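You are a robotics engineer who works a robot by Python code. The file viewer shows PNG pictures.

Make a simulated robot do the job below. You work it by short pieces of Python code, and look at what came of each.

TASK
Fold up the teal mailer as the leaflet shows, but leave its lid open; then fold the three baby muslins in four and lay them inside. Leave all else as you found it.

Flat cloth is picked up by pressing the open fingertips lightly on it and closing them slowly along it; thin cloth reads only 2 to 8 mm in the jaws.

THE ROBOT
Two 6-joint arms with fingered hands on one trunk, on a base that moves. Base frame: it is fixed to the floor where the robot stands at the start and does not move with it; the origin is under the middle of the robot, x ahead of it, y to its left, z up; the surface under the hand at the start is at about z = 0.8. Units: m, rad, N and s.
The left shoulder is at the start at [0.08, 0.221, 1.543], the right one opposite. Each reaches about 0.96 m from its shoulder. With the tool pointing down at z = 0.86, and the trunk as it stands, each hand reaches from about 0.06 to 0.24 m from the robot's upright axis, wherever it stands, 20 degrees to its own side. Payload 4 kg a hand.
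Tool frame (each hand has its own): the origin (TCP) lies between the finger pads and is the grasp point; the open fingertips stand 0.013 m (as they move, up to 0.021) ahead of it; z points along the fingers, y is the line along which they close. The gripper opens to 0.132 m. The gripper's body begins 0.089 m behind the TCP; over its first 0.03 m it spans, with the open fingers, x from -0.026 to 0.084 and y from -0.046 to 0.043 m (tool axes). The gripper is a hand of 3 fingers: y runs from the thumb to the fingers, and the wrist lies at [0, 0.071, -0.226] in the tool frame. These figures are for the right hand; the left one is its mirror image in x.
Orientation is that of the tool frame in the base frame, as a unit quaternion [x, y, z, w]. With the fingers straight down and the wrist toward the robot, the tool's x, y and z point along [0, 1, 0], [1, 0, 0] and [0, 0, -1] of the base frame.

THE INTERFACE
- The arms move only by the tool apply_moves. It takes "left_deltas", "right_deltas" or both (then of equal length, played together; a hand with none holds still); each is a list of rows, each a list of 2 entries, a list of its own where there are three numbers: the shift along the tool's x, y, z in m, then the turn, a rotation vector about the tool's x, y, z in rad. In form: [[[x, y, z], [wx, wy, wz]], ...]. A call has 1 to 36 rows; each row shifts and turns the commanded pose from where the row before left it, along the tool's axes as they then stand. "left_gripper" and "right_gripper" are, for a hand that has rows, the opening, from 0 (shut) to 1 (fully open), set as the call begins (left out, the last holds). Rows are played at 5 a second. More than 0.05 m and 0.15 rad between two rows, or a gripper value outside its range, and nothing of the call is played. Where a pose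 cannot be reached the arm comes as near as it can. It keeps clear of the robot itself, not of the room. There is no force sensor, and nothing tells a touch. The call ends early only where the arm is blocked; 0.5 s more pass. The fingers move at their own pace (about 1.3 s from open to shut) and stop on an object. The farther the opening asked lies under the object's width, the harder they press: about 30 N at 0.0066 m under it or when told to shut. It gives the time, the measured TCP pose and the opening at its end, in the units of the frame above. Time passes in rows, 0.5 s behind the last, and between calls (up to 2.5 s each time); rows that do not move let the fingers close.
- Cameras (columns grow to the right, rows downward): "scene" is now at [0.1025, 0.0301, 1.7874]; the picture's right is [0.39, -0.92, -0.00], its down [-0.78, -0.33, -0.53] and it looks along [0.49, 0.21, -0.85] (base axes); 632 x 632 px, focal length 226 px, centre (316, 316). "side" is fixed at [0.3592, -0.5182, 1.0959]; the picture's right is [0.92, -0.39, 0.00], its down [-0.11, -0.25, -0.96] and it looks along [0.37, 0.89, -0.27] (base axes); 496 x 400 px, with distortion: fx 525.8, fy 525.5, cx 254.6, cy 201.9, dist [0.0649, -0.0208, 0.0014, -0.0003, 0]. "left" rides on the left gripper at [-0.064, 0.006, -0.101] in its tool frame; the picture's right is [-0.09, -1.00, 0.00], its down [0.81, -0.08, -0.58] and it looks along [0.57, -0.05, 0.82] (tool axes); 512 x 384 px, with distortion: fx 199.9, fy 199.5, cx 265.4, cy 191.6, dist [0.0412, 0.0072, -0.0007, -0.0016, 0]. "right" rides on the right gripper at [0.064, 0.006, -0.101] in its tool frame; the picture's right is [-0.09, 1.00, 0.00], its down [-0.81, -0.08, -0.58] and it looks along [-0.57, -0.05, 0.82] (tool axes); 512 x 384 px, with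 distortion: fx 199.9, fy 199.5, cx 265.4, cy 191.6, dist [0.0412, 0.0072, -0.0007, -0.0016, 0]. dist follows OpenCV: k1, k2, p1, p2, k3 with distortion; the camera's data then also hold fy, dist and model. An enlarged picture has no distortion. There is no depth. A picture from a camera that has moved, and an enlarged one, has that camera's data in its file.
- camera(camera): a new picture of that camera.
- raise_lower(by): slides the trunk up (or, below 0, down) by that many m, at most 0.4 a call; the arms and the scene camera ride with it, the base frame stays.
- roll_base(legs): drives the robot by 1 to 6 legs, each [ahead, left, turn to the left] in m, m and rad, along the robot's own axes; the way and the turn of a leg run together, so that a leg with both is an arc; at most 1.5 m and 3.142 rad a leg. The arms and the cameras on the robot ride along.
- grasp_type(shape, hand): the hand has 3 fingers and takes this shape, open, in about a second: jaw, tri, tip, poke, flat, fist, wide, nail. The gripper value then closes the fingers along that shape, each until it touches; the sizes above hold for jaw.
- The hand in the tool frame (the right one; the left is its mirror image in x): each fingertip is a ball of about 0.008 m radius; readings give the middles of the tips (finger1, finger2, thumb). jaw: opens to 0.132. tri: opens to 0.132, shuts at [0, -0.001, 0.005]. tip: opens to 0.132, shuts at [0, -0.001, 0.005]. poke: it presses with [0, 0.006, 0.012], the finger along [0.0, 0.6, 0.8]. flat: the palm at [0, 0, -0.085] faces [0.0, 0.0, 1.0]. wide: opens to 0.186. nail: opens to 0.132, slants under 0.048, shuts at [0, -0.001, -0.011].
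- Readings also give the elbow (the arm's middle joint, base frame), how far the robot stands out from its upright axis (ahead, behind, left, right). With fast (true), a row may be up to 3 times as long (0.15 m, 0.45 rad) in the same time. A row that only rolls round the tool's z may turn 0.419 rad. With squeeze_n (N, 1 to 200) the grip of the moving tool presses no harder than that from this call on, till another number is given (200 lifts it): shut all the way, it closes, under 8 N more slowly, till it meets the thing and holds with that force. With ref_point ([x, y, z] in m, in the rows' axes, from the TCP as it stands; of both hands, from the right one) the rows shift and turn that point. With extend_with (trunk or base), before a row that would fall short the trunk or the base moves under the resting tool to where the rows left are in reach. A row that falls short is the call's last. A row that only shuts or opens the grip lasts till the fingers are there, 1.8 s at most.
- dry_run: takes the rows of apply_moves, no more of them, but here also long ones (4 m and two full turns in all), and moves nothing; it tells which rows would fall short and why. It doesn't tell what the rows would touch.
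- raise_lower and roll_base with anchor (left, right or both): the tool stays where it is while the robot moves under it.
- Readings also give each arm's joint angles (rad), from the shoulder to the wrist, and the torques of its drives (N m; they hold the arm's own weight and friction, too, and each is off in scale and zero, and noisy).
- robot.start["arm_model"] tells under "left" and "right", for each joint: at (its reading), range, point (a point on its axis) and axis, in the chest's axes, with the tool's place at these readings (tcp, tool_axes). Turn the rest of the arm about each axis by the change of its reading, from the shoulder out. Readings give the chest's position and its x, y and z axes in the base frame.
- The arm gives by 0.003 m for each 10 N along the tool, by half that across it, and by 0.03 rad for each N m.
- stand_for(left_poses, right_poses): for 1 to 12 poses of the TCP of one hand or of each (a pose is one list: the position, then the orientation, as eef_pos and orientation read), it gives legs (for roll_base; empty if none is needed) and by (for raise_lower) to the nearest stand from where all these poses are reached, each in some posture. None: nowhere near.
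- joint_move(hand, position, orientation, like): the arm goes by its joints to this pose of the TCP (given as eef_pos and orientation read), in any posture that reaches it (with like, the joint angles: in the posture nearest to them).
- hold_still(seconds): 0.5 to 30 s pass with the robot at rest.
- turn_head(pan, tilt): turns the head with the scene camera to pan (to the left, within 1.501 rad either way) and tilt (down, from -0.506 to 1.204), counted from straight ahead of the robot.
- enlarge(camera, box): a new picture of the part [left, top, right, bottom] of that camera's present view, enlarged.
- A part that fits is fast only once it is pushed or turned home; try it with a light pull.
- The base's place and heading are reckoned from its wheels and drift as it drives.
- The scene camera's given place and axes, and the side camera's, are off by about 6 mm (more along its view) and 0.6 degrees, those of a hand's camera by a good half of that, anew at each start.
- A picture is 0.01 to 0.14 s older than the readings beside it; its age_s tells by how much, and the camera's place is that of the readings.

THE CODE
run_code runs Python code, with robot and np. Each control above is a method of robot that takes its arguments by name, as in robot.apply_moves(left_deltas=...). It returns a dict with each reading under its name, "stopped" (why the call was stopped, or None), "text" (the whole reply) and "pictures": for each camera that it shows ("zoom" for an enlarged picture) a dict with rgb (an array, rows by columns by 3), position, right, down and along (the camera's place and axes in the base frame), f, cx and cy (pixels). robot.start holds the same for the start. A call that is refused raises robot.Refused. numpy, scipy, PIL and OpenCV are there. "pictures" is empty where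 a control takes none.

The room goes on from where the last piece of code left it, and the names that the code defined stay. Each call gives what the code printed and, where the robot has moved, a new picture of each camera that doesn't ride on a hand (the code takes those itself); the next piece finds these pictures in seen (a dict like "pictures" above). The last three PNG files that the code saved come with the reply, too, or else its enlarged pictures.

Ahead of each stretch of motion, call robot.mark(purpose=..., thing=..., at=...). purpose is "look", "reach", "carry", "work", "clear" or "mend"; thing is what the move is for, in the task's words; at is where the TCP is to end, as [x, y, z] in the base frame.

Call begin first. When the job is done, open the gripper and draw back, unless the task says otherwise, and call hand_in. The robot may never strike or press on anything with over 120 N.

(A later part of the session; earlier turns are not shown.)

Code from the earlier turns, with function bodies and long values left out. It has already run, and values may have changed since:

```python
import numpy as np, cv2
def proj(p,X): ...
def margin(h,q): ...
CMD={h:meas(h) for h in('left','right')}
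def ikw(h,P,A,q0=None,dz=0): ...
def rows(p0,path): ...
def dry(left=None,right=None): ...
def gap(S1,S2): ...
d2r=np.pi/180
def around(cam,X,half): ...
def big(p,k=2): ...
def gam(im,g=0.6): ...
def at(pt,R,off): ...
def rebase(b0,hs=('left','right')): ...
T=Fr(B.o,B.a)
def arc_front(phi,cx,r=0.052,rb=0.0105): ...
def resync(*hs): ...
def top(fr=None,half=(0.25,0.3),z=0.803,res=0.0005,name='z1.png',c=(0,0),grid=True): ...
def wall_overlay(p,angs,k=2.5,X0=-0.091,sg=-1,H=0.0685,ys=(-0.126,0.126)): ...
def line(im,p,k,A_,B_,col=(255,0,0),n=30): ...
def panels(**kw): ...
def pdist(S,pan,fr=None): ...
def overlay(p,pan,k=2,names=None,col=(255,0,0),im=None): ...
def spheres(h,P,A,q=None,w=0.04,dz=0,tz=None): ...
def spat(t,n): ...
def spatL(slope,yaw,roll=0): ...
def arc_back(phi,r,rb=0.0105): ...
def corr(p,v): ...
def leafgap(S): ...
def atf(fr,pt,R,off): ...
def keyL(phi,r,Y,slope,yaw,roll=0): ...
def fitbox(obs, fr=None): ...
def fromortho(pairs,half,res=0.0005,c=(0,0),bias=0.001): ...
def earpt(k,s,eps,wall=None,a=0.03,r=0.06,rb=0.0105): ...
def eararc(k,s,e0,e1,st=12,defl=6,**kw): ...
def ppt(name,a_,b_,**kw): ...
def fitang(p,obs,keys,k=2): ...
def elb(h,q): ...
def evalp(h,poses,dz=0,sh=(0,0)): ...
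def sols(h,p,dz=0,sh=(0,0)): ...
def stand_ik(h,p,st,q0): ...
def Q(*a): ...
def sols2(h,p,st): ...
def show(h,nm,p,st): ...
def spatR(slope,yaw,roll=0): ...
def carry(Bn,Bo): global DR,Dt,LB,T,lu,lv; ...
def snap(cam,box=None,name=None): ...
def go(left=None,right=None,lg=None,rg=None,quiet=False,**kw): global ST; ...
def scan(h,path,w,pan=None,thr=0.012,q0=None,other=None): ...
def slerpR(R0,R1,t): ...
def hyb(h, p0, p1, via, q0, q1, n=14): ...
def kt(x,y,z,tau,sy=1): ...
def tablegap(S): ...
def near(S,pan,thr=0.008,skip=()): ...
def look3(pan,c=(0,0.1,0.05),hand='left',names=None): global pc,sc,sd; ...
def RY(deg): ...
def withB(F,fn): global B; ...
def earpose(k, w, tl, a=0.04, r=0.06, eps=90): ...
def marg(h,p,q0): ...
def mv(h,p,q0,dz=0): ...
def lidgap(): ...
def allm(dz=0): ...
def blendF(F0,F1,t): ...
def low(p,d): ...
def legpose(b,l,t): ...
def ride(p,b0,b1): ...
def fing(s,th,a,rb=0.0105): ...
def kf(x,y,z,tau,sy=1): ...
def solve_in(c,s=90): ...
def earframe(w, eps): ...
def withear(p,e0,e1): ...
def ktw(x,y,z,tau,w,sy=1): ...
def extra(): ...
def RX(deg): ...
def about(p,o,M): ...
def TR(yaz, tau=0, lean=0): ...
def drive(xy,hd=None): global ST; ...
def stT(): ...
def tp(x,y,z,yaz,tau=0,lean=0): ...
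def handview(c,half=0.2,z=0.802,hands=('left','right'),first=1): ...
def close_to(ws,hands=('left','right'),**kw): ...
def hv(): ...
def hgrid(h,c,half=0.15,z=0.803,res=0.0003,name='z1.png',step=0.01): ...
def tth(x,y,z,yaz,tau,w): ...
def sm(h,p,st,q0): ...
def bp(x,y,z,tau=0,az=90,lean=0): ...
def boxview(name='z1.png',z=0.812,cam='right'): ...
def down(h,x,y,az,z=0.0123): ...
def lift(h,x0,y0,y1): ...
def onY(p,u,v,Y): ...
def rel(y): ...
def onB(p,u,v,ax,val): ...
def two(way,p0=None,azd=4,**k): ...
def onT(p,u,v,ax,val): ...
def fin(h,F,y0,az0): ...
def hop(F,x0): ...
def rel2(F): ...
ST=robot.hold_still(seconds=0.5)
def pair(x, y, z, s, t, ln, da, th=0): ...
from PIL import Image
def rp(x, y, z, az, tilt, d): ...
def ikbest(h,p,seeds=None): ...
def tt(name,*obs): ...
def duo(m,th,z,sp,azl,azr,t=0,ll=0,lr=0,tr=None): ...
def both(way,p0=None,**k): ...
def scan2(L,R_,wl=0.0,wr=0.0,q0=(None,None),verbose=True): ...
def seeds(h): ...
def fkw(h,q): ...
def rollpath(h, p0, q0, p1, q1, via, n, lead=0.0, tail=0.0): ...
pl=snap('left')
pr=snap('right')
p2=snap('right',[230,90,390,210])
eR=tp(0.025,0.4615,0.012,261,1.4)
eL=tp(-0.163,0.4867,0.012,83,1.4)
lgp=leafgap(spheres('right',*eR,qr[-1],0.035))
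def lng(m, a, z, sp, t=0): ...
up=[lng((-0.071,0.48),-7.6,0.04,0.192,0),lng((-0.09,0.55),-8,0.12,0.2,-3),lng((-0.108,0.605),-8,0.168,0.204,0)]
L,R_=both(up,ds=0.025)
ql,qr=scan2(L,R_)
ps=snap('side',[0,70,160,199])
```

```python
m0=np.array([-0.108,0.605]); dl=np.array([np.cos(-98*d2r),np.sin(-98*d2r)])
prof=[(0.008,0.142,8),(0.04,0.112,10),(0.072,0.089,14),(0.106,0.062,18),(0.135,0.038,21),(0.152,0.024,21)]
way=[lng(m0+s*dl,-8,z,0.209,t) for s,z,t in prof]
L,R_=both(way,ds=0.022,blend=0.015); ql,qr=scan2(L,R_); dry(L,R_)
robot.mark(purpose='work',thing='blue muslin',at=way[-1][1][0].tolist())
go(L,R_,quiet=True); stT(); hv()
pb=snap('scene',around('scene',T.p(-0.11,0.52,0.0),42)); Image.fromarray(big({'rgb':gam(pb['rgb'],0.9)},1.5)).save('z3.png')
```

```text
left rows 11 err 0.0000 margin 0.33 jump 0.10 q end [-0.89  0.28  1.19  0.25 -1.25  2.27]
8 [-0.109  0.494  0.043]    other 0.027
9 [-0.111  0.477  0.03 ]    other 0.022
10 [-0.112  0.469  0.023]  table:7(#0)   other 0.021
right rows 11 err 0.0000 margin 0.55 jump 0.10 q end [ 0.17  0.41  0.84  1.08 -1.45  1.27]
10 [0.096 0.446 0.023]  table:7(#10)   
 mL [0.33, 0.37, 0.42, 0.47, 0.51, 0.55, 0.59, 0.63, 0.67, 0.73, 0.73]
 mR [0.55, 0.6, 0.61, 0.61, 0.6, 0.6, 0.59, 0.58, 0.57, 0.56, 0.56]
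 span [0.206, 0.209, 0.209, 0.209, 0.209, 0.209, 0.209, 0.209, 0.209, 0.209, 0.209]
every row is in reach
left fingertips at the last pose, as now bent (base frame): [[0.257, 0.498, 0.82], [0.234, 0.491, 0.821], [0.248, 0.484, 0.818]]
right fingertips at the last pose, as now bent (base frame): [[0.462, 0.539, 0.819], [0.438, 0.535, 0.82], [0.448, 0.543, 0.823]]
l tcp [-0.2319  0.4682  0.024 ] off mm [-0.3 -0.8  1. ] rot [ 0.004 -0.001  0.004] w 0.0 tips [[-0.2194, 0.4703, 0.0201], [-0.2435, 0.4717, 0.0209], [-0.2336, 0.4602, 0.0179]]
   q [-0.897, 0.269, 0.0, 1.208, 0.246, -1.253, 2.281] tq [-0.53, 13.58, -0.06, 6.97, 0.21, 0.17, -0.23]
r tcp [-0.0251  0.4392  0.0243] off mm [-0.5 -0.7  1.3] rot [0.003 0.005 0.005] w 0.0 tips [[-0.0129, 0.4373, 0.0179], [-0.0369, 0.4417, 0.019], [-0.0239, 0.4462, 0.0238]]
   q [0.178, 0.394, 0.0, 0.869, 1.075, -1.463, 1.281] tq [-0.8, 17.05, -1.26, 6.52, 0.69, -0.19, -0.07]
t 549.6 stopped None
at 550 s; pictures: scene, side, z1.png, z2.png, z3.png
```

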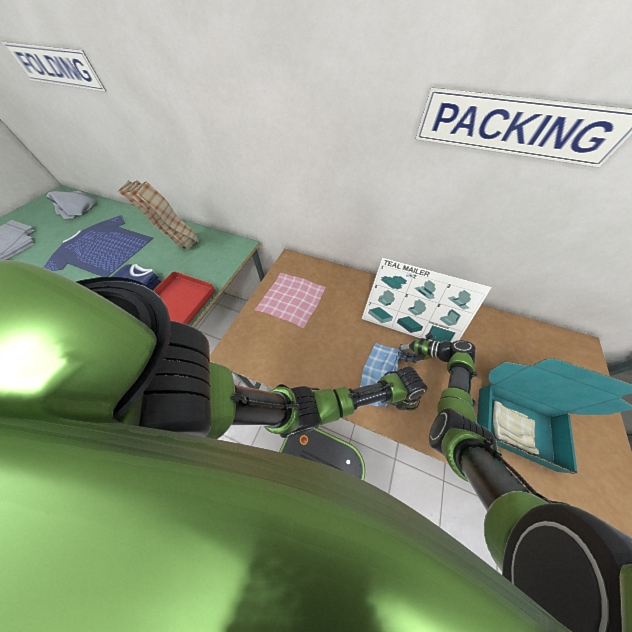

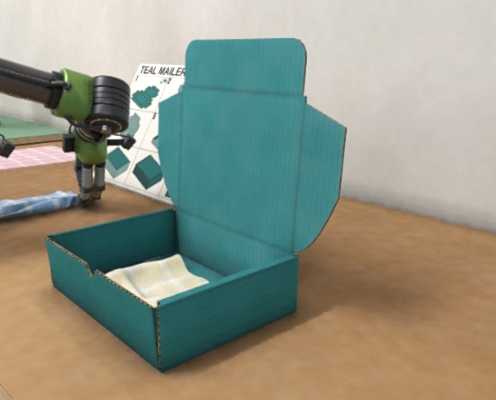

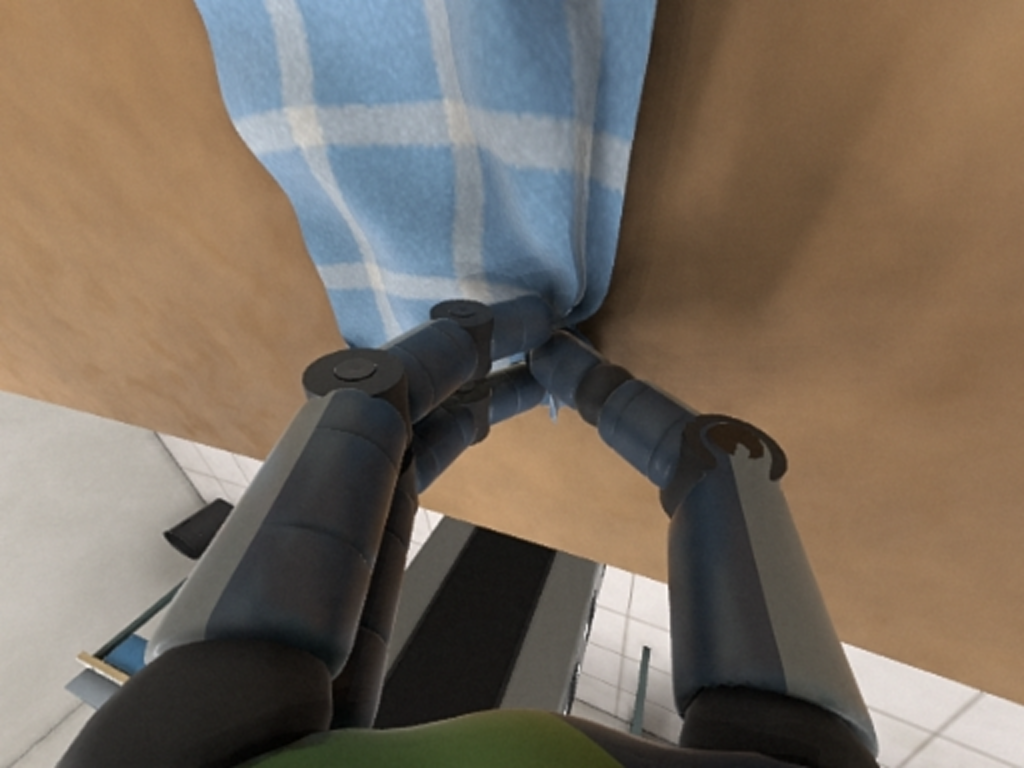

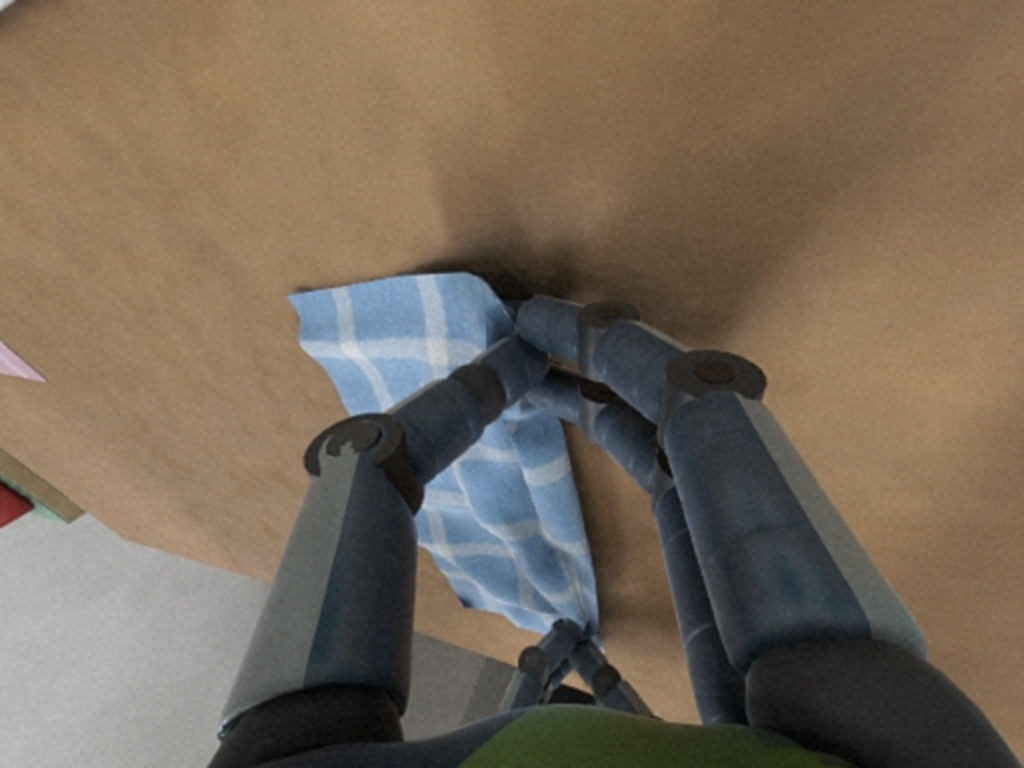

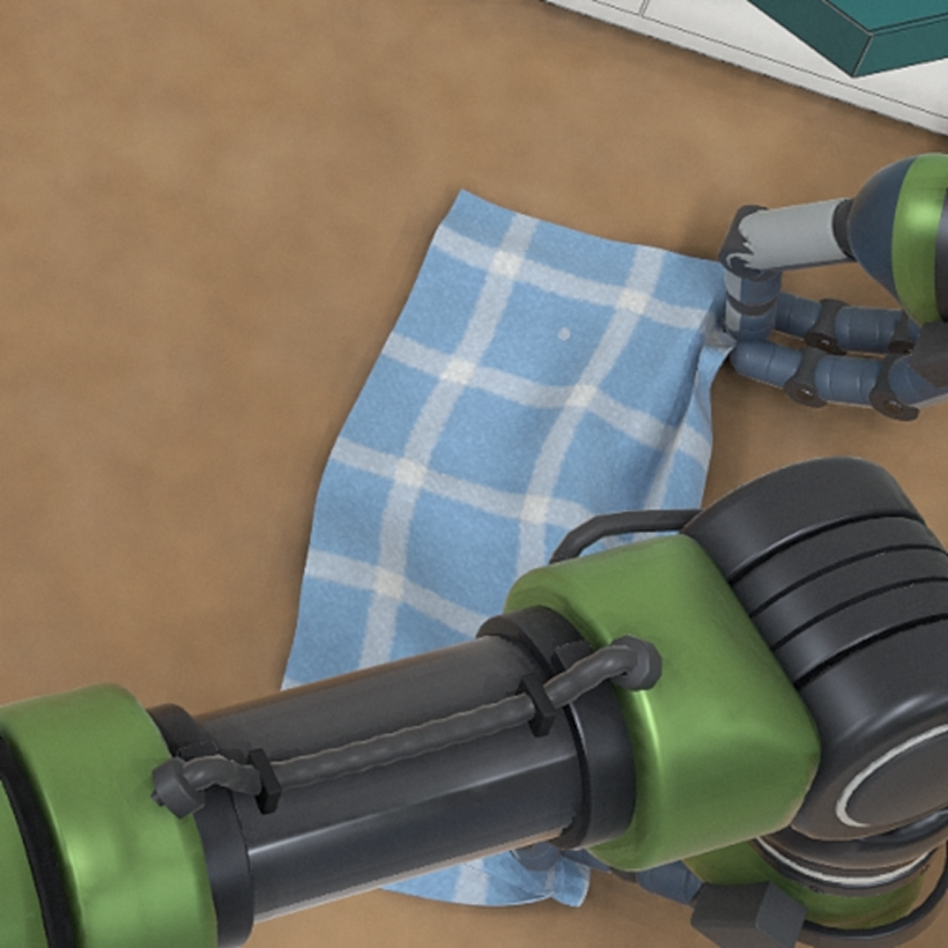

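```python
for u,v in((462,190),(330,455),(290,680),(385,888),(585,900),(712,440),(720,265),(410,472),(535,510),(390,585)): print(onT(pb,u/1.5,v/1.5,2,0.008),end=' ')
pL,pR=pair(-0.125,0.505,0.08,0.09,2.5,6,2,-8)
qL1,e1=ikw('left',*pL,np.array([-0.6,0.2,0,1.3,-0.3,-1.1,-2.5])); qR1,e2=ikw('right',*pR,np.array([-0.2,0.1,0,1.6,-0.2,-1.1,-2.7])); print('\n',qL1.round(2),qR1.round(2),e1,e2)
qL0=np.array(ST['left_joint angles']); qR0=np.array(ST['right_joint angles'])
n=28; l0=T.inv(CMD['left'][0]); r0=T.inv(CMD['right'][0]); bk=np.r_[dl,0]
L=rollpath('left',CMD['left'],qL0,pL,qL1,[(0.07,l0+0.008*bk+[0,0,0.006]),(0.14,l0+0.014*bk+[0,0,0.035]),(0.25,(-0.22,0.51,0.11)),(0.48,(-0.16,0.66,0.135)),(0.78,(-0.135,0.64,0.115))],n,lead=0.1,tail=0.03)
R_=rollpath('right',CMD['right'],qR0,pR,qR1,[(0.07,r0+0.008*bk+[0,0,0.006]),(0.14,r0+0.014*bk+[0,0,0.035]),(0.27,(-0.03,0.39,0.11)),(0.5,(-0.05,0.36,0.13)),(0.78,(-0.11,0.39,0.115))],n,lead=0.1,tail=0.06)
ql,qr=scan2(L,R_,0.05,0.05)
for h,pa in(('left',L),('right',R_)):
    r=np.array(rows(CMD[h],pa)); print(h,np.linalg.norm(r[:,0],axis=1).max().round(3),np.linalg.norm(r[:,1],axis=1).max().round(3),'tilt',[int(np.degrees(np.arccos(-A[2,2]))) for _,A in pa])
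dry(L,R_)
```

```text
[-0.001  0.557  0.008] [-0.127  0.574  0.008] [-0.212  0.563  0.008] [-0.267  0.513  0.008] [-0.244  0.449  0.008] [-0.065  0.444  0.008] [0.006 0.456 0.008] [-0.121  0.545  0.008] [-0.117  0.498  0.008] [-0.165  0.54   0.008] 
 [-0.58  0.13  0.    1.52 -0.2  -1.02 -2.64] [-0.19 -0.1   0.    1.78 -0.11 -1.03 -2.79] 1.0293362508366412e-07 2.7229290996977008e-08
left rows 28 err 0.0000 margin 0.33 jump 0.39 q end [-0.58  0.13  1.52 -0.2  -1.02 -2.64]
0 [-0.113  0.465  0.025]  table:-0(#0)   other 0.019
1 [-0.113  0.461  0.029]  table:4(#0)   other 0.017
2 [-0.114  0.457  0.042]    other 0.011
3 [-0.114  0.455  0.059]    other 0.006
4 [-0.112  0.466  0.078]    other 0.018
27 [-0.001  0.553  0.079]    other 0.020
right rows 28 err 0.0000 margin 0.13 jump 0.29 q end [-0.19 -0.1   1.78 -0.11 -1.03 -2.79]
0 [0.095 0.442 0.025]  table:-0(#10)   
1 [0.095 0.438 0.029]  table:4(#10)   
 mL [0.73, 0.72, 0.72, 0.67, 0.62, 0.56, 0.53, 0.54, 0.55, 0.58, 0.56, 0.55, 0.57, 0.6, 0.63, 0.66, 0.69, 0.72, 0.75, 0.77, 0.78, 0.69, 0.57, 0.48, 0.41, 0.36, 0.33, 0.36]
 mR [0.55, 0.54, 0.51, 0.47, 0.43, 0.38, 0.34, 0.32, 0.32, 0.32, 0.33, 0.35, 0.39, 0.43, 0.48, 0.53, 0.57, 0.61, 0.65, 0.68, 0.56, 0.42, 0.31, 0.22, 0.16, 0.13, 0.16, 0.21]
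 span [0.209, 0.209, 0.209, 0.209, 0.21, 0.215, 0.223, 0.232, 0.247, 0.267, 0.289, 0.308, 0.319, 0.319, 0.315, 0.309, 0.3, 0.29, 0.28, 0.269, 0.259, 0.25, 0.235, 0.214, 0.188, 0.157, 0.124, 0.09]
left 0.034 0.251 tilt [20, 20, 21, 21, 23, 26, 30, 35, 40, 46, 51, 56, 60, 63, 64, 64, 62, 58, 54, 48, 42, 36, 29, 23, 17, 12, 7, 6]
right 0.02 0.272 tilt [20, 20, 20, 19, 20, 23, 28, 34, 40, 47, 54, 59, 64, 67, 68, 67, 64, 60, 54, 47, 40, 33, 26, 19, 13, 8, 6, 6]
every row is in reach
left fingertips at the last pose, as now bent (base frame): [[0.321, 0.617, 0.874], [0.326, 0.594, 0.878], [0.334, 0.608, 0.877]]
right fingertips at the last pose, as now bent (base frame): [[0.345, 0.507, 0.874], [0.34, 0.53, 0.877], [0.349, 0.52, 0.877]]
at 550 s; pictures: scene, side
```

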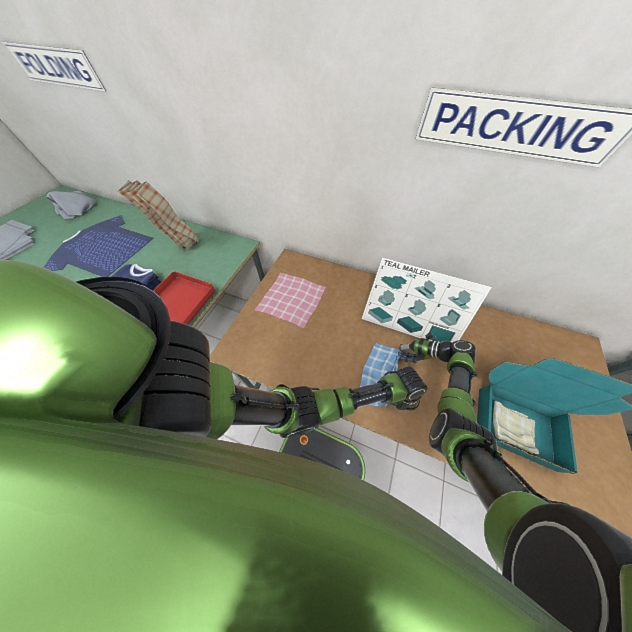

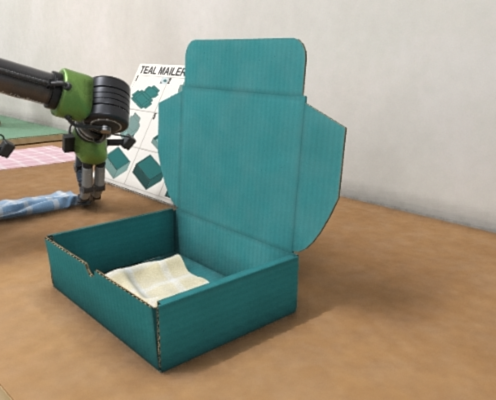

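```python
L=rollpath('left',CMD['left'],qL0,pL,qL1,[(0.07,l0+0.005*bk+[0,0,0.009]),(0.14,l0+0.004*bk+[0,0,0.04]),(0.25,(-0.225,0.52,0.11)),(0.48,(-0.16,0.66,0.135)),(0.78,(-0.135,0.64,0.115))],n,lead=0.1,tail=0.03)
R_=rollpath('right',CMD['right'],qR0,pR,qR1,[(0.07,r0+0.011*bk+[0,0,0.009]),(0.14,r0+0.035*bk+[0,0,0.04]),(0.27,(-0.035,0.37,0.11)),(0.5,(-0.05,0.36,0.13)),(0.78,(-0.11,0.39,0.115))],n,lead=0.12,tail=0.06)
ql,qr=scan2(L,R_,0.05,0.05,verbose=False); dry(L,R_)
g=min(gap(spheres('left',*a,q1,0.05),spheres('right',*b,q2,0.05)) for a,b,q1,q2 in zip(L,R_,ql,qr)); print(g)
if g>0.017:
    robot.mark(purpose='reach',thing='blue muslin',at=pR[0].tolist())
    go(L,R_,lg=0.05/0.132,rg=0.05/0.132,quiet=True,fast=True); stT(); hv()
    ps=snap('side',[0,160,120,257]); Image.fromarray(big({'rgb':gam(ps['rgb'],0.8)},2)).save('z3.png')
```

```text
left rows 28 err 0.0000 margin 0.33 jump 0.38 q end [-0.58  0.13  1.52 -0.2  -1.02 -2.64]
0 [-0.113  0.466  0.026]  table:1(#0)   other 0.020
1 [-0.113  0.464  0.032]  table:7(#0)   other 0.021
2 [-0.113  0.465  0.047]    other 0.025
3 [-0.113  0.465  0.064]    other 0.027
27 [-0.001  0.553  0.079]    other 0.020
right rows 28 err 0.0000 margin 0.13 jump 0.29 q end [-0.19 -0.1   1.78 -0.11 -1.03 -2.79]
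0 [0.095 0.442 0.026]  table:1(#10)   
1 [0.094 0.435 0.032]  table:7(#10)   
every row is in reach
left fingertips at the last pose, as now bent (base frame): [[0.321, 0.617, 0.874], [0.326, 0.594, 0.877], [0.334, 0.608, 0.877]]
right fingertips at the last pose, as now bent (base frame): [[0.345, 0.507, 0.874], [0.34, 0.53, 0.877], [0.349, 0.52, 0.877]]
0.019657032623597102
l tcp [-0.1174  0.5493  0.0798] off mm [ 0.3 -0.3  0.8] rot [-0.     0.002  0.003] w 0.0512 tips [[-0.1486, 0.5668, 0.0744], [-0.1523, 0.5428, 0.0777], [-0.0834, 0.543, 0.0742]]
   q [-0.592, 0.129, 0.0, 1.532, -0.208, -1.028, -2.63] tq [-0.69, 12.31, 0.18, 7.28, -0.08, 0.6, -0.13]
r tcp [-0.1311  0.4596  0.0803] off mm [-0.9 -0.9  1.3] rot [-0.001 -0.001  0.003] w 0.0512 tips [[-0.165, 0.4517, 0.0755], [-0.1631, 0.4752, 0.0783], [-0.0975, 0.4564, 0.0748]]
   q [-0.18, -0.11, 0.0, 1.799, -0.108, -1.033, -2.8] tq [-0.93, 8.86, -1.04, 7.5, -0.13, 0.45, -0.06]
t 555.8 stopped None
at 556 s; pictures: scene, side, z1.png, z2.png, z3.png
```

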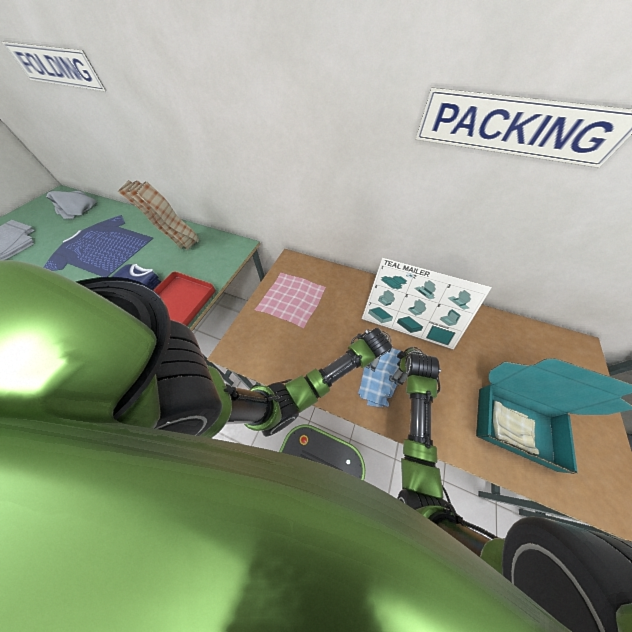

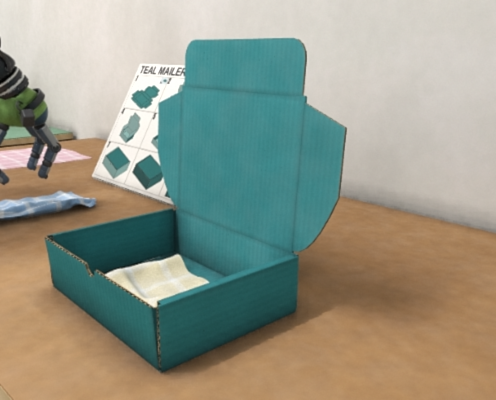

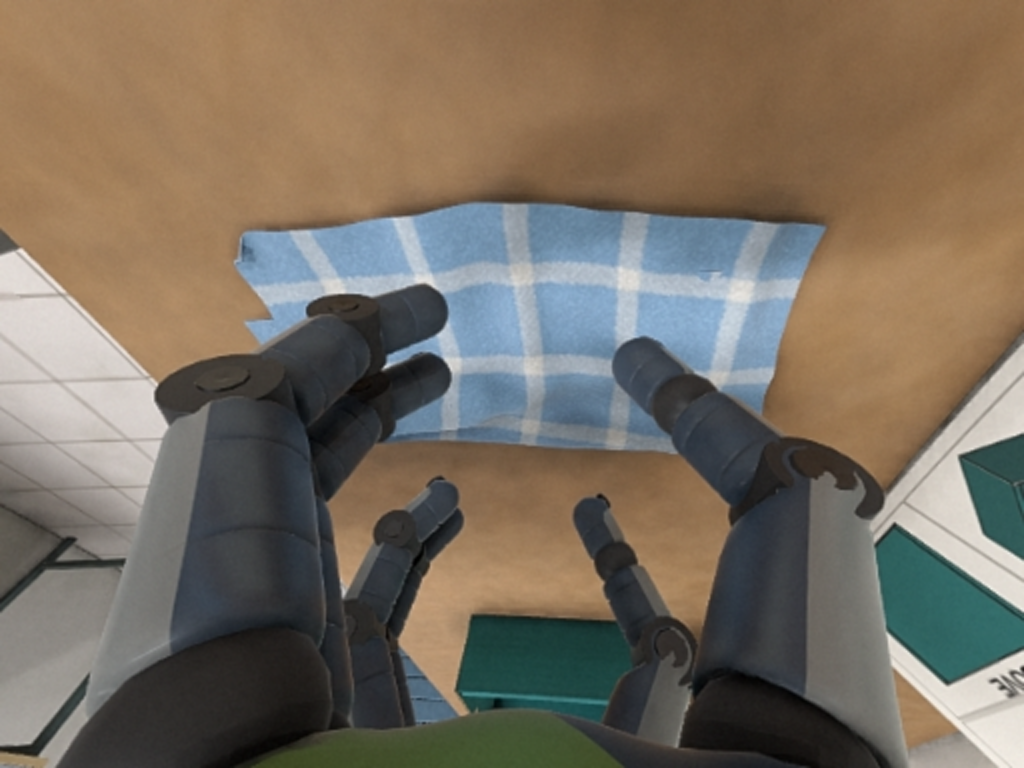

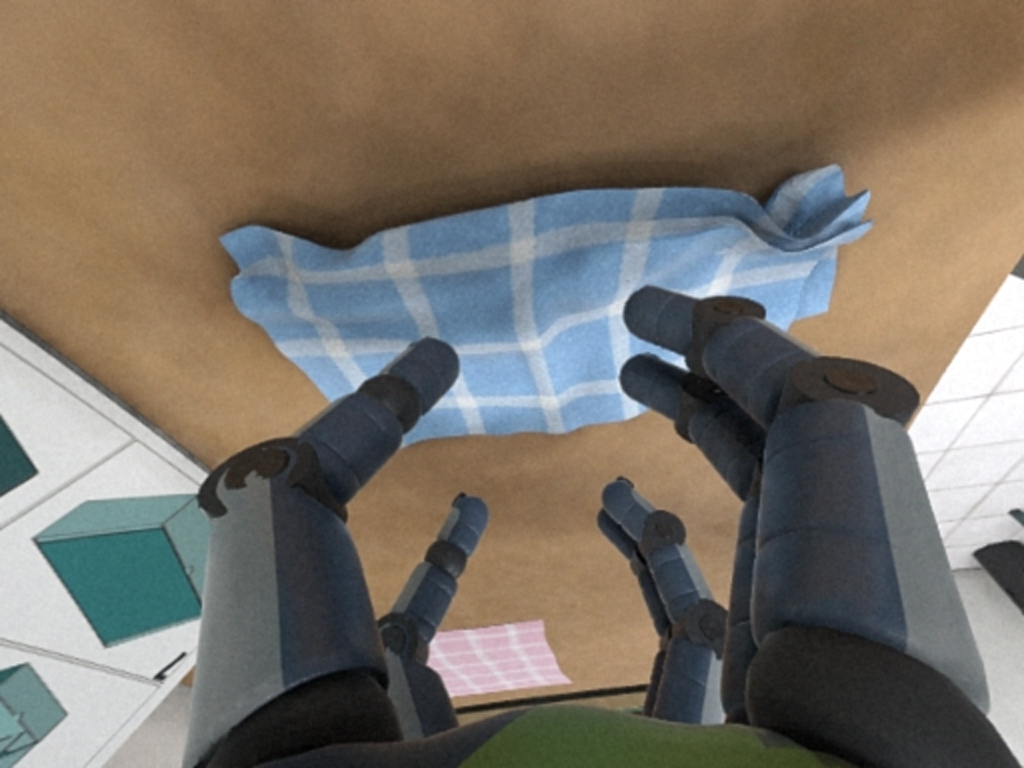

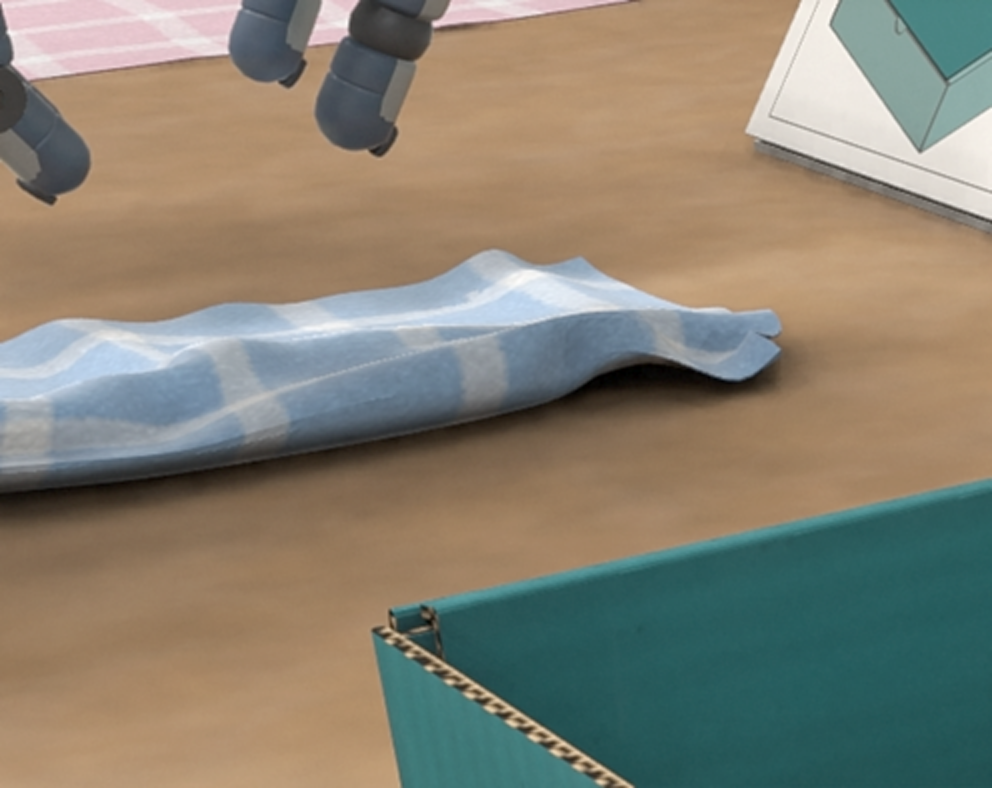

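```python
pl=snap('left'); pr=snap('right')
tt('mid 1st stripe',(pl,260,136),(pr,274,200.5)); tt('mid 2nd stripe',(pl,266,182),(pr,265.5,172)); tt('mid 3rd',(pl,265,213),(pr,262,124)); tt('mid hem',(pl,257,102),(pr,279,216))
for nm,u,v in(('top far corner',826,226),('top near corner',243,232),('bottom near corner',246,322),('poke',712,275)): print(nm,onT(pl,u/2,v/2,2,0.006))
for nm,u,v in(('fold mid',520,200),('fold far end',221,238),('fold near end',838,166),('bottom near corner',828,312),('fold',650,188),('fold',395,228)): print(nm,onT(pr,u/2,v/2,2,0.01))
p=top(T,half=(0.17,0.12),c=(-0.13,0.51),res=0.0003,name='z1.png')
p2=snap('left',[100,85,220,175]); Image.fromarray(big({'rgb':gam(p2['rgb'],0.8)},2)).save('z2.png')
p3=snap('left',[290,85,430,190]); Image.fromarray(big({'rgb':gam(p3['rgb'],0.8)},2)).save('z3.png')
```

```text
mid 1st stripe [-0.1272  0.5451  0.0072] [1.2 0.9]
mid 2nd stripe [-0.1255  0.4986  0.0141] [1.4 1.5]
mid 3rd [-0.1311  0.4517  0.0129] [1.8 2.6]
mid hem [-0.1279  0.5735  0.0063] [2.6 1.6]
top far corner [-0.005  0.556  0.006]
top near corner [-0.242  0.567  0.006]
bottom near corner [-0.267  0.524  0.006]
poke [-0.043  0.538  0.006]
fold mid [-0.135  0.434  0.01 ]
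fold far end [-0.019  0.426  0.01 ]
fold near end [-0.254  0.449  0.01 ]
bottom near corner [-0.27   0.516  0.01 ]
fold [-0.185  0.441  0.01 ]
fold [-0.085  0.435  0.01 ]
at 556 s; pictures: z1.png, z2.png, z3.png
```

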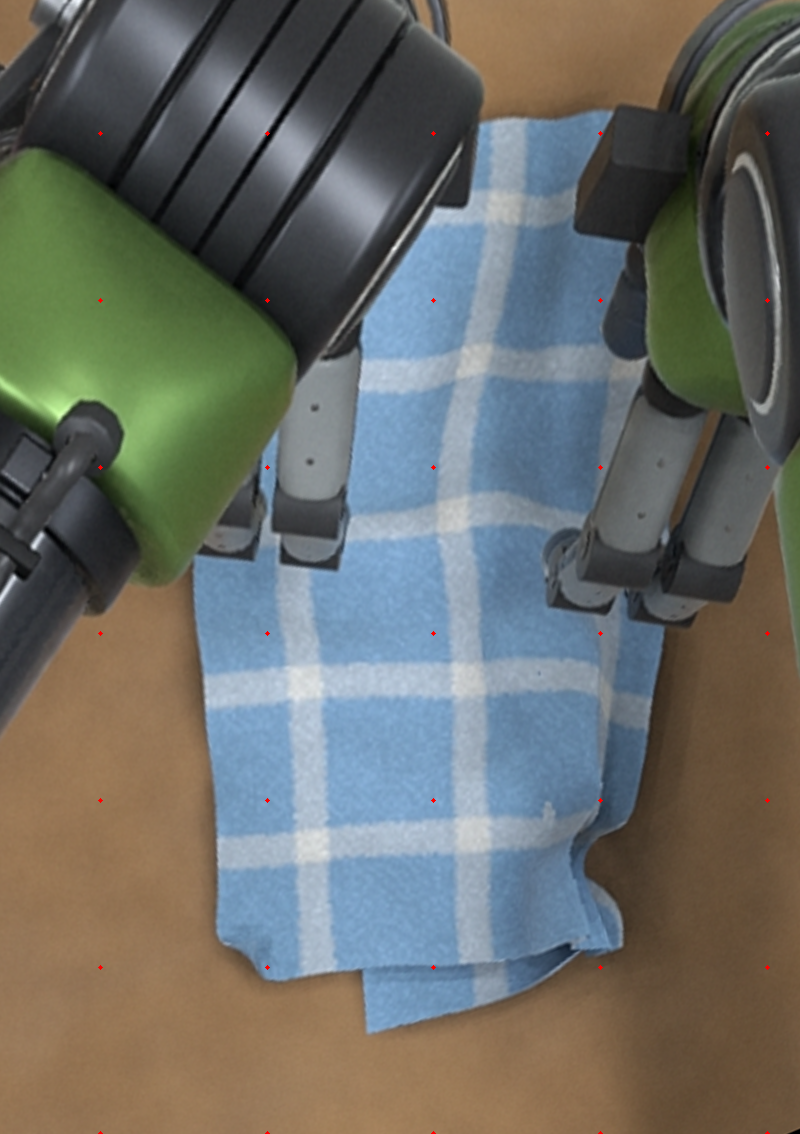

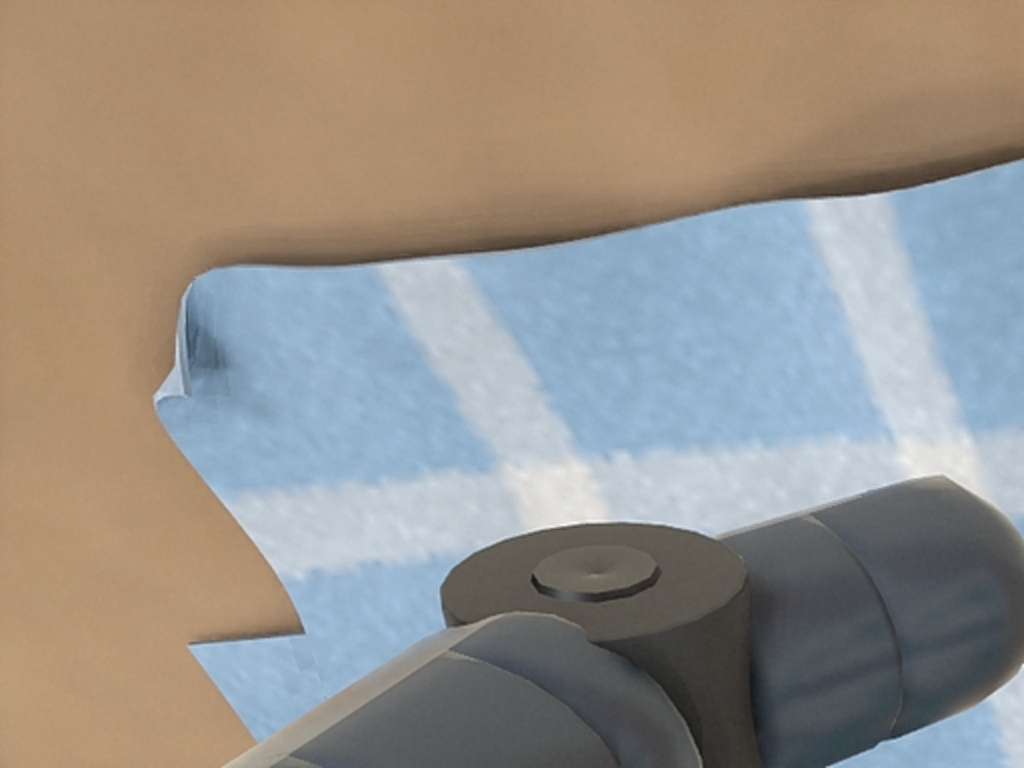

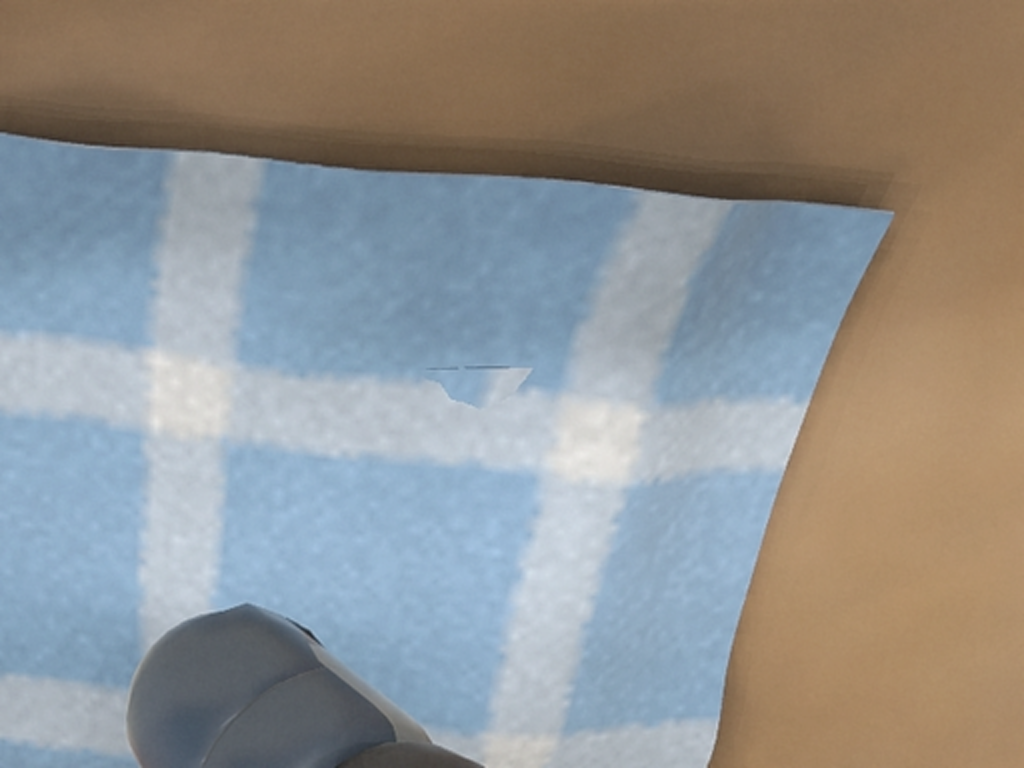

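```python
for u,v in((826,226),(765,222),(700,218),(635,213),(515,203),(405,216),(300,230),(243,232)): print(onT(pl,u/2,v/2,2,0.006),end=' ')
fL=tp(-0.037,0.5525,0.012,172,1.4); nR=tp(-0.216,0.555,0.012,178,1.4)
way=[(tp(-0.05,0.556,0.07,172,1.6,2),tp(-0.215,0.495,0.078,176,1.8,-3)),(tp(-0.037,0.5525,0.042,172,1.4),tp(-0.216,0.553,0.042,178,1.4))]
L,R_=both(way,ds=0.03,blend=0.02); print(); ql,qr=scan2(L,R_,0.03,0.03); dry(L,R_)
way2=[(fL,nR)]+[(tp(-0.037,0.5525+dy,z,172,0),tp(-0.218,0.555+dy,z,176,0)) for dy,z in((-0.02,0.06),(-0.07,0.105),(-0.13,0.1))]
L2,R2=both(way2,p0={'left':L[-1],'right':R_[-1]},ds=0.03); scan2(L2,R2,0.02,0.02,q0=(ql[-1],qr[-1]));
```

```text
[-0.005  0.556  0.006] [-0.028  0.559  0.006] [-0.053  0.563  0.006] [-0.078  0.567  0.006] [-0.125  0.573  0.006] [-0.171  0.571  0.006] [-0.218  0.567  0.006] [-0.242  0.567  0.006] 
left rows 7 err 0.0000 margin 0.36 jump 0.08 q end [-0.54  0.37  1.08 -0.33 -0.85 -2.59]
0 [0.009 0.554 0.078]    other 0.018
1 [0.029 0.557 0.075]    other 0.023
4 [0.074 0.56  0.057]    other 0.023
5 [0.079 0.559 0.046]    other 0.001
6 [0.081 0.558 0.041]    other -0.008
right rows 7 err 0.0000 margin 0.23 jump 0.09 q end [-0.6  -0.19  1.76 -0.44 -1.04 -2.38]
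 mL [0.36, 0.36, 0.36, 0.36, 0.38, 0.4, 0.41]
 mR [0.23, 0.28, 0.34, 0.42, 0.51, 0.58, 0.62]
 span [0.092, 0.109, 0.139, 0.169, 0.175, 0.177, 0.179]
every row is in reach
left fingertips at the last pose, as now bent (base frame): [[0.366, 0.643, 0.838], [0.371, 0.619, 0.838], [0.435, 0.646, 0.837]]
right fingertips at the last pose, as now bent (base frame): [[0.204, 0.553, 0.838], [0.197, 0.576, 0.838], [0.265, 0.586, 0.838]]
left rows 8 err 0.0000 margin 0.43 jump 0.11 q end [-0.74  0.59  0.89 -0.47 -0.93 -2.36]
0 [0.081 0.558 0.028]    other -0.006
1 [0.081 0.546 0.04 ]    other -0.006
2 [0.082 0.532 0.062]    other -0.005
3 [0.082 0.514 0.081]    other -0.003
4 [0.083 0.492 0.096]    other 0.002
5 [0.084 0.467 0.102]    other 0.007
6 [0.084 0.441 0.1  ]    other 0.013
7 [0.085 0.428 0.099]    other 0.016
right rows 8 err 0.0000 margin 0.17 jump 0.10 q end [-0.2  -0.35  2.05 -0.2  -1.03 -2.83]
 mL [0.43, 0.45, 0.45, 0.47, 0.5, 0.54, 0.6, 0.64]
 mR [0.64, 0.63, 0.58, 0.51, 0.42, 0.33, 0.22, 0.17]
 span [0.179, 0.18, 0.181, 0.181, 0.181, 0.181, 0.181, 0.181]
at 556 s; pictures: scene, side
```

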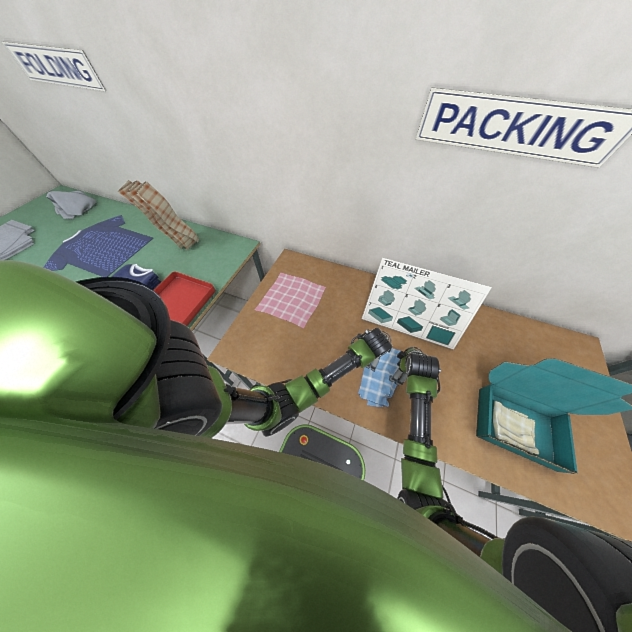

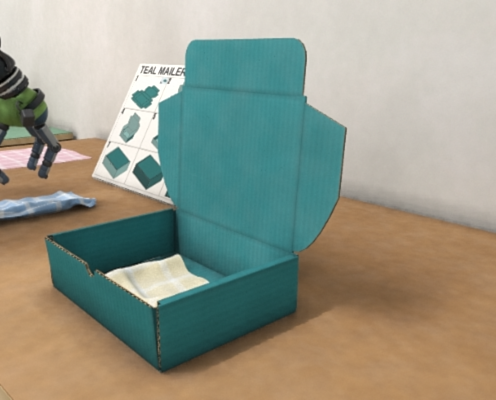

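```python
qL=np.array(ST['left_joint angles']); qR=np.array(ST['right_joint angles'])
def ev(pl_,pr_,w=0.025):
    a,e1=ikw('left',*pl_,qL); b,e2=ikw('right',*pr_,qR)
    return 'gap %.3f mL %.2f mR %.2f%s'%(gap(spheres('left',*pl_,a,w),spheres('right',*pr_,b,w)),margin('left',a),margin('right',b),'!' if max(e1,e2)>0.002 else '')
for azl,azr,lr in((172,178,0),(165,190,-4),(162,195,-6),(160,200,-8)):
    print('A',azl,azr,lr,ev(tp(-0.037,0.5525,0.012,azl,1.4),tp(-0.218,0.555,0.012,azr,1.4,lr)),'|',ev(tp(-0.037,0.45,0.1,azl-5,0),tp(-0.222,0.445,0.1,178,0,lr)))
for azl,azr,lr in((172,178,0),(160,180,-4),(155,185,-6)):
    print('B',azl,azr,lr,ev(tp(-0.218,0.555,0.012,azl,1.4),tp(-0.037,0.5525,0.012,azr,1.4,lr)),'|',ev(tp(-0.222,0.445,0.1,azl-10,0,10),tp(-0.037,0.45,0.1,172,0,lr)))
```

```text
A 172 178 0 gap -0.002 mL 0.46 mR 0.67 | gap 0.024 mL 0.46 mR 0.21
A 165 190 -4 gap 0.023 mL 0.27 mR 0.33 | gap 0.043 mL 0.29 mR 0.16
A 162 195 -6 gap 0.032 mL 0.18 mR 0.15 | gap 0.051 mL 0.22 mR 0.13
A 160 200 -8 gap 0.040 mL 0.12 mR 0.00! | gap 0.059 mL 0.17 mR 0.09
B 172 178 0 gap -0.024 mL 0.69 mR 0.44 | gap -0.037 mL 0.56 mR 0.23
B 160 180 -4 gap -0.006 mL 0.41 mR 0.35 | gap -0.019 mL 0.27 mR 0.21
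B 155 185 -6 gap 0.006 mL 0.28 mR 0.18 | gap -0.011 mL 0.15 mR 0.19
at 556 s; pictures: none, as the robot has not moved
```

```python
way=[(tp(-0.05,0.558,0.072,167,1.6,3),tp(-0.215,0.495,0.078,183,2,-5)),(tp(-0.037,0.5535,0.045,165,1.4,1),tp(-0.216,0.553,0.045,190,2.0,-4))]
L,R_=both(way,ds=0.03,blend=0.02); ql,qr=scan2(L,R_,0.03,0.03,verbose=False); dry(L,R_)
robot.mark(purpose='mend',thing='blue muslin',at=way[-1][0][0].tolist())
go(L,R_,lg=0.025/0.132,rg=0.025/0.132,quiet=True); stT()
fL=tp(-0.037,0.5525,0.012,165,1.4); nR=tp(-0.216,0.555,0.012,190,2.0,-4)
def showtips(h,pose,name,zc=0.806,half=80):
    p=snap(h,around(h,pose[0],half)); im=big(p,2).copy()
    for t in ST[h+'_fingertips']:
        X=pose[0]+pose[1]@np.array(t); X[2]=zc; u,v=proj(p,X)*2; cv2.circle(im,(int(u),int(v)),10,(255,0,0),2)
    Image.fromarray(im).save(name); return p
pl=showtips('left',fL,'z1.png'); pr=showtips('right',nR,'z2.png')
```

```text
left rows 7 err 0.0000 margin 0.21 jump 0.08 q end [-0.52  0.35  1.12 -0.2  -0.82 -2.79]
0 [0.009 0.554 0.078]    other 0.022
5 [0.078 0.56  0.049]    other 0.030
6 [0.081 0.559 0.044]    other 0.021
right rows 7 err 0.0000 margin 0.20 jump 0.07 q end [-0.51 -0.22  1.79 -0.19 -0.93 -2.72]
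every row is in reach
left fingertips at the last pose, as now bent (base frame): [[0.366, 0.648, 0.841], [0.368, 0.624, 0.841], [0.435, 0.642, 0.84]]
right fingertips at the last pose, as now bent (base frame): [[0.209, 0.548, 0.841], [0.197, 0.569, 0.842], [0.262, 0.593, 0.84]]
l tcp [-0.0359  0.553   0.045 ] off mm [ 0.1 -0.5  1. ] rot [ 0.     0.    -0.002] w 0.0242 tips [[-0.052, 0.5698, 0.0398], [-0.0584, 0.5463, 0.0409], [-0.0149, 0.5475, 0.0404]]
   q [-0.524, 0.34, 0.0, 1.141, -0.204, -0.829, -2.787] tq [-1.38, 15.51, -0.02, 7.22, -0.27, 0.53, -0.24]
r tcp [-0.2155  0.5521  0.0453] off mm [-0.5 -0.9  1.3] rot [ 0.001 -0.004  0.   ] w 0.0242 tips [[-0.2329, 0.5374, 0.0403], [-0.238, 0.5608, 0.0422], [-0.1941, 0.5562, 0.0395]]
   q [-0.515, -0.234, 0.0, 1.812, -0.195, -0.93, -2.712] tq [-0.99, 6.05, -1.62, 6.99, -0.11, 0.6, -0.03]
t 557.7 stopped None
at 558 s; pictures: scene, side, z1.png, z2.png
```

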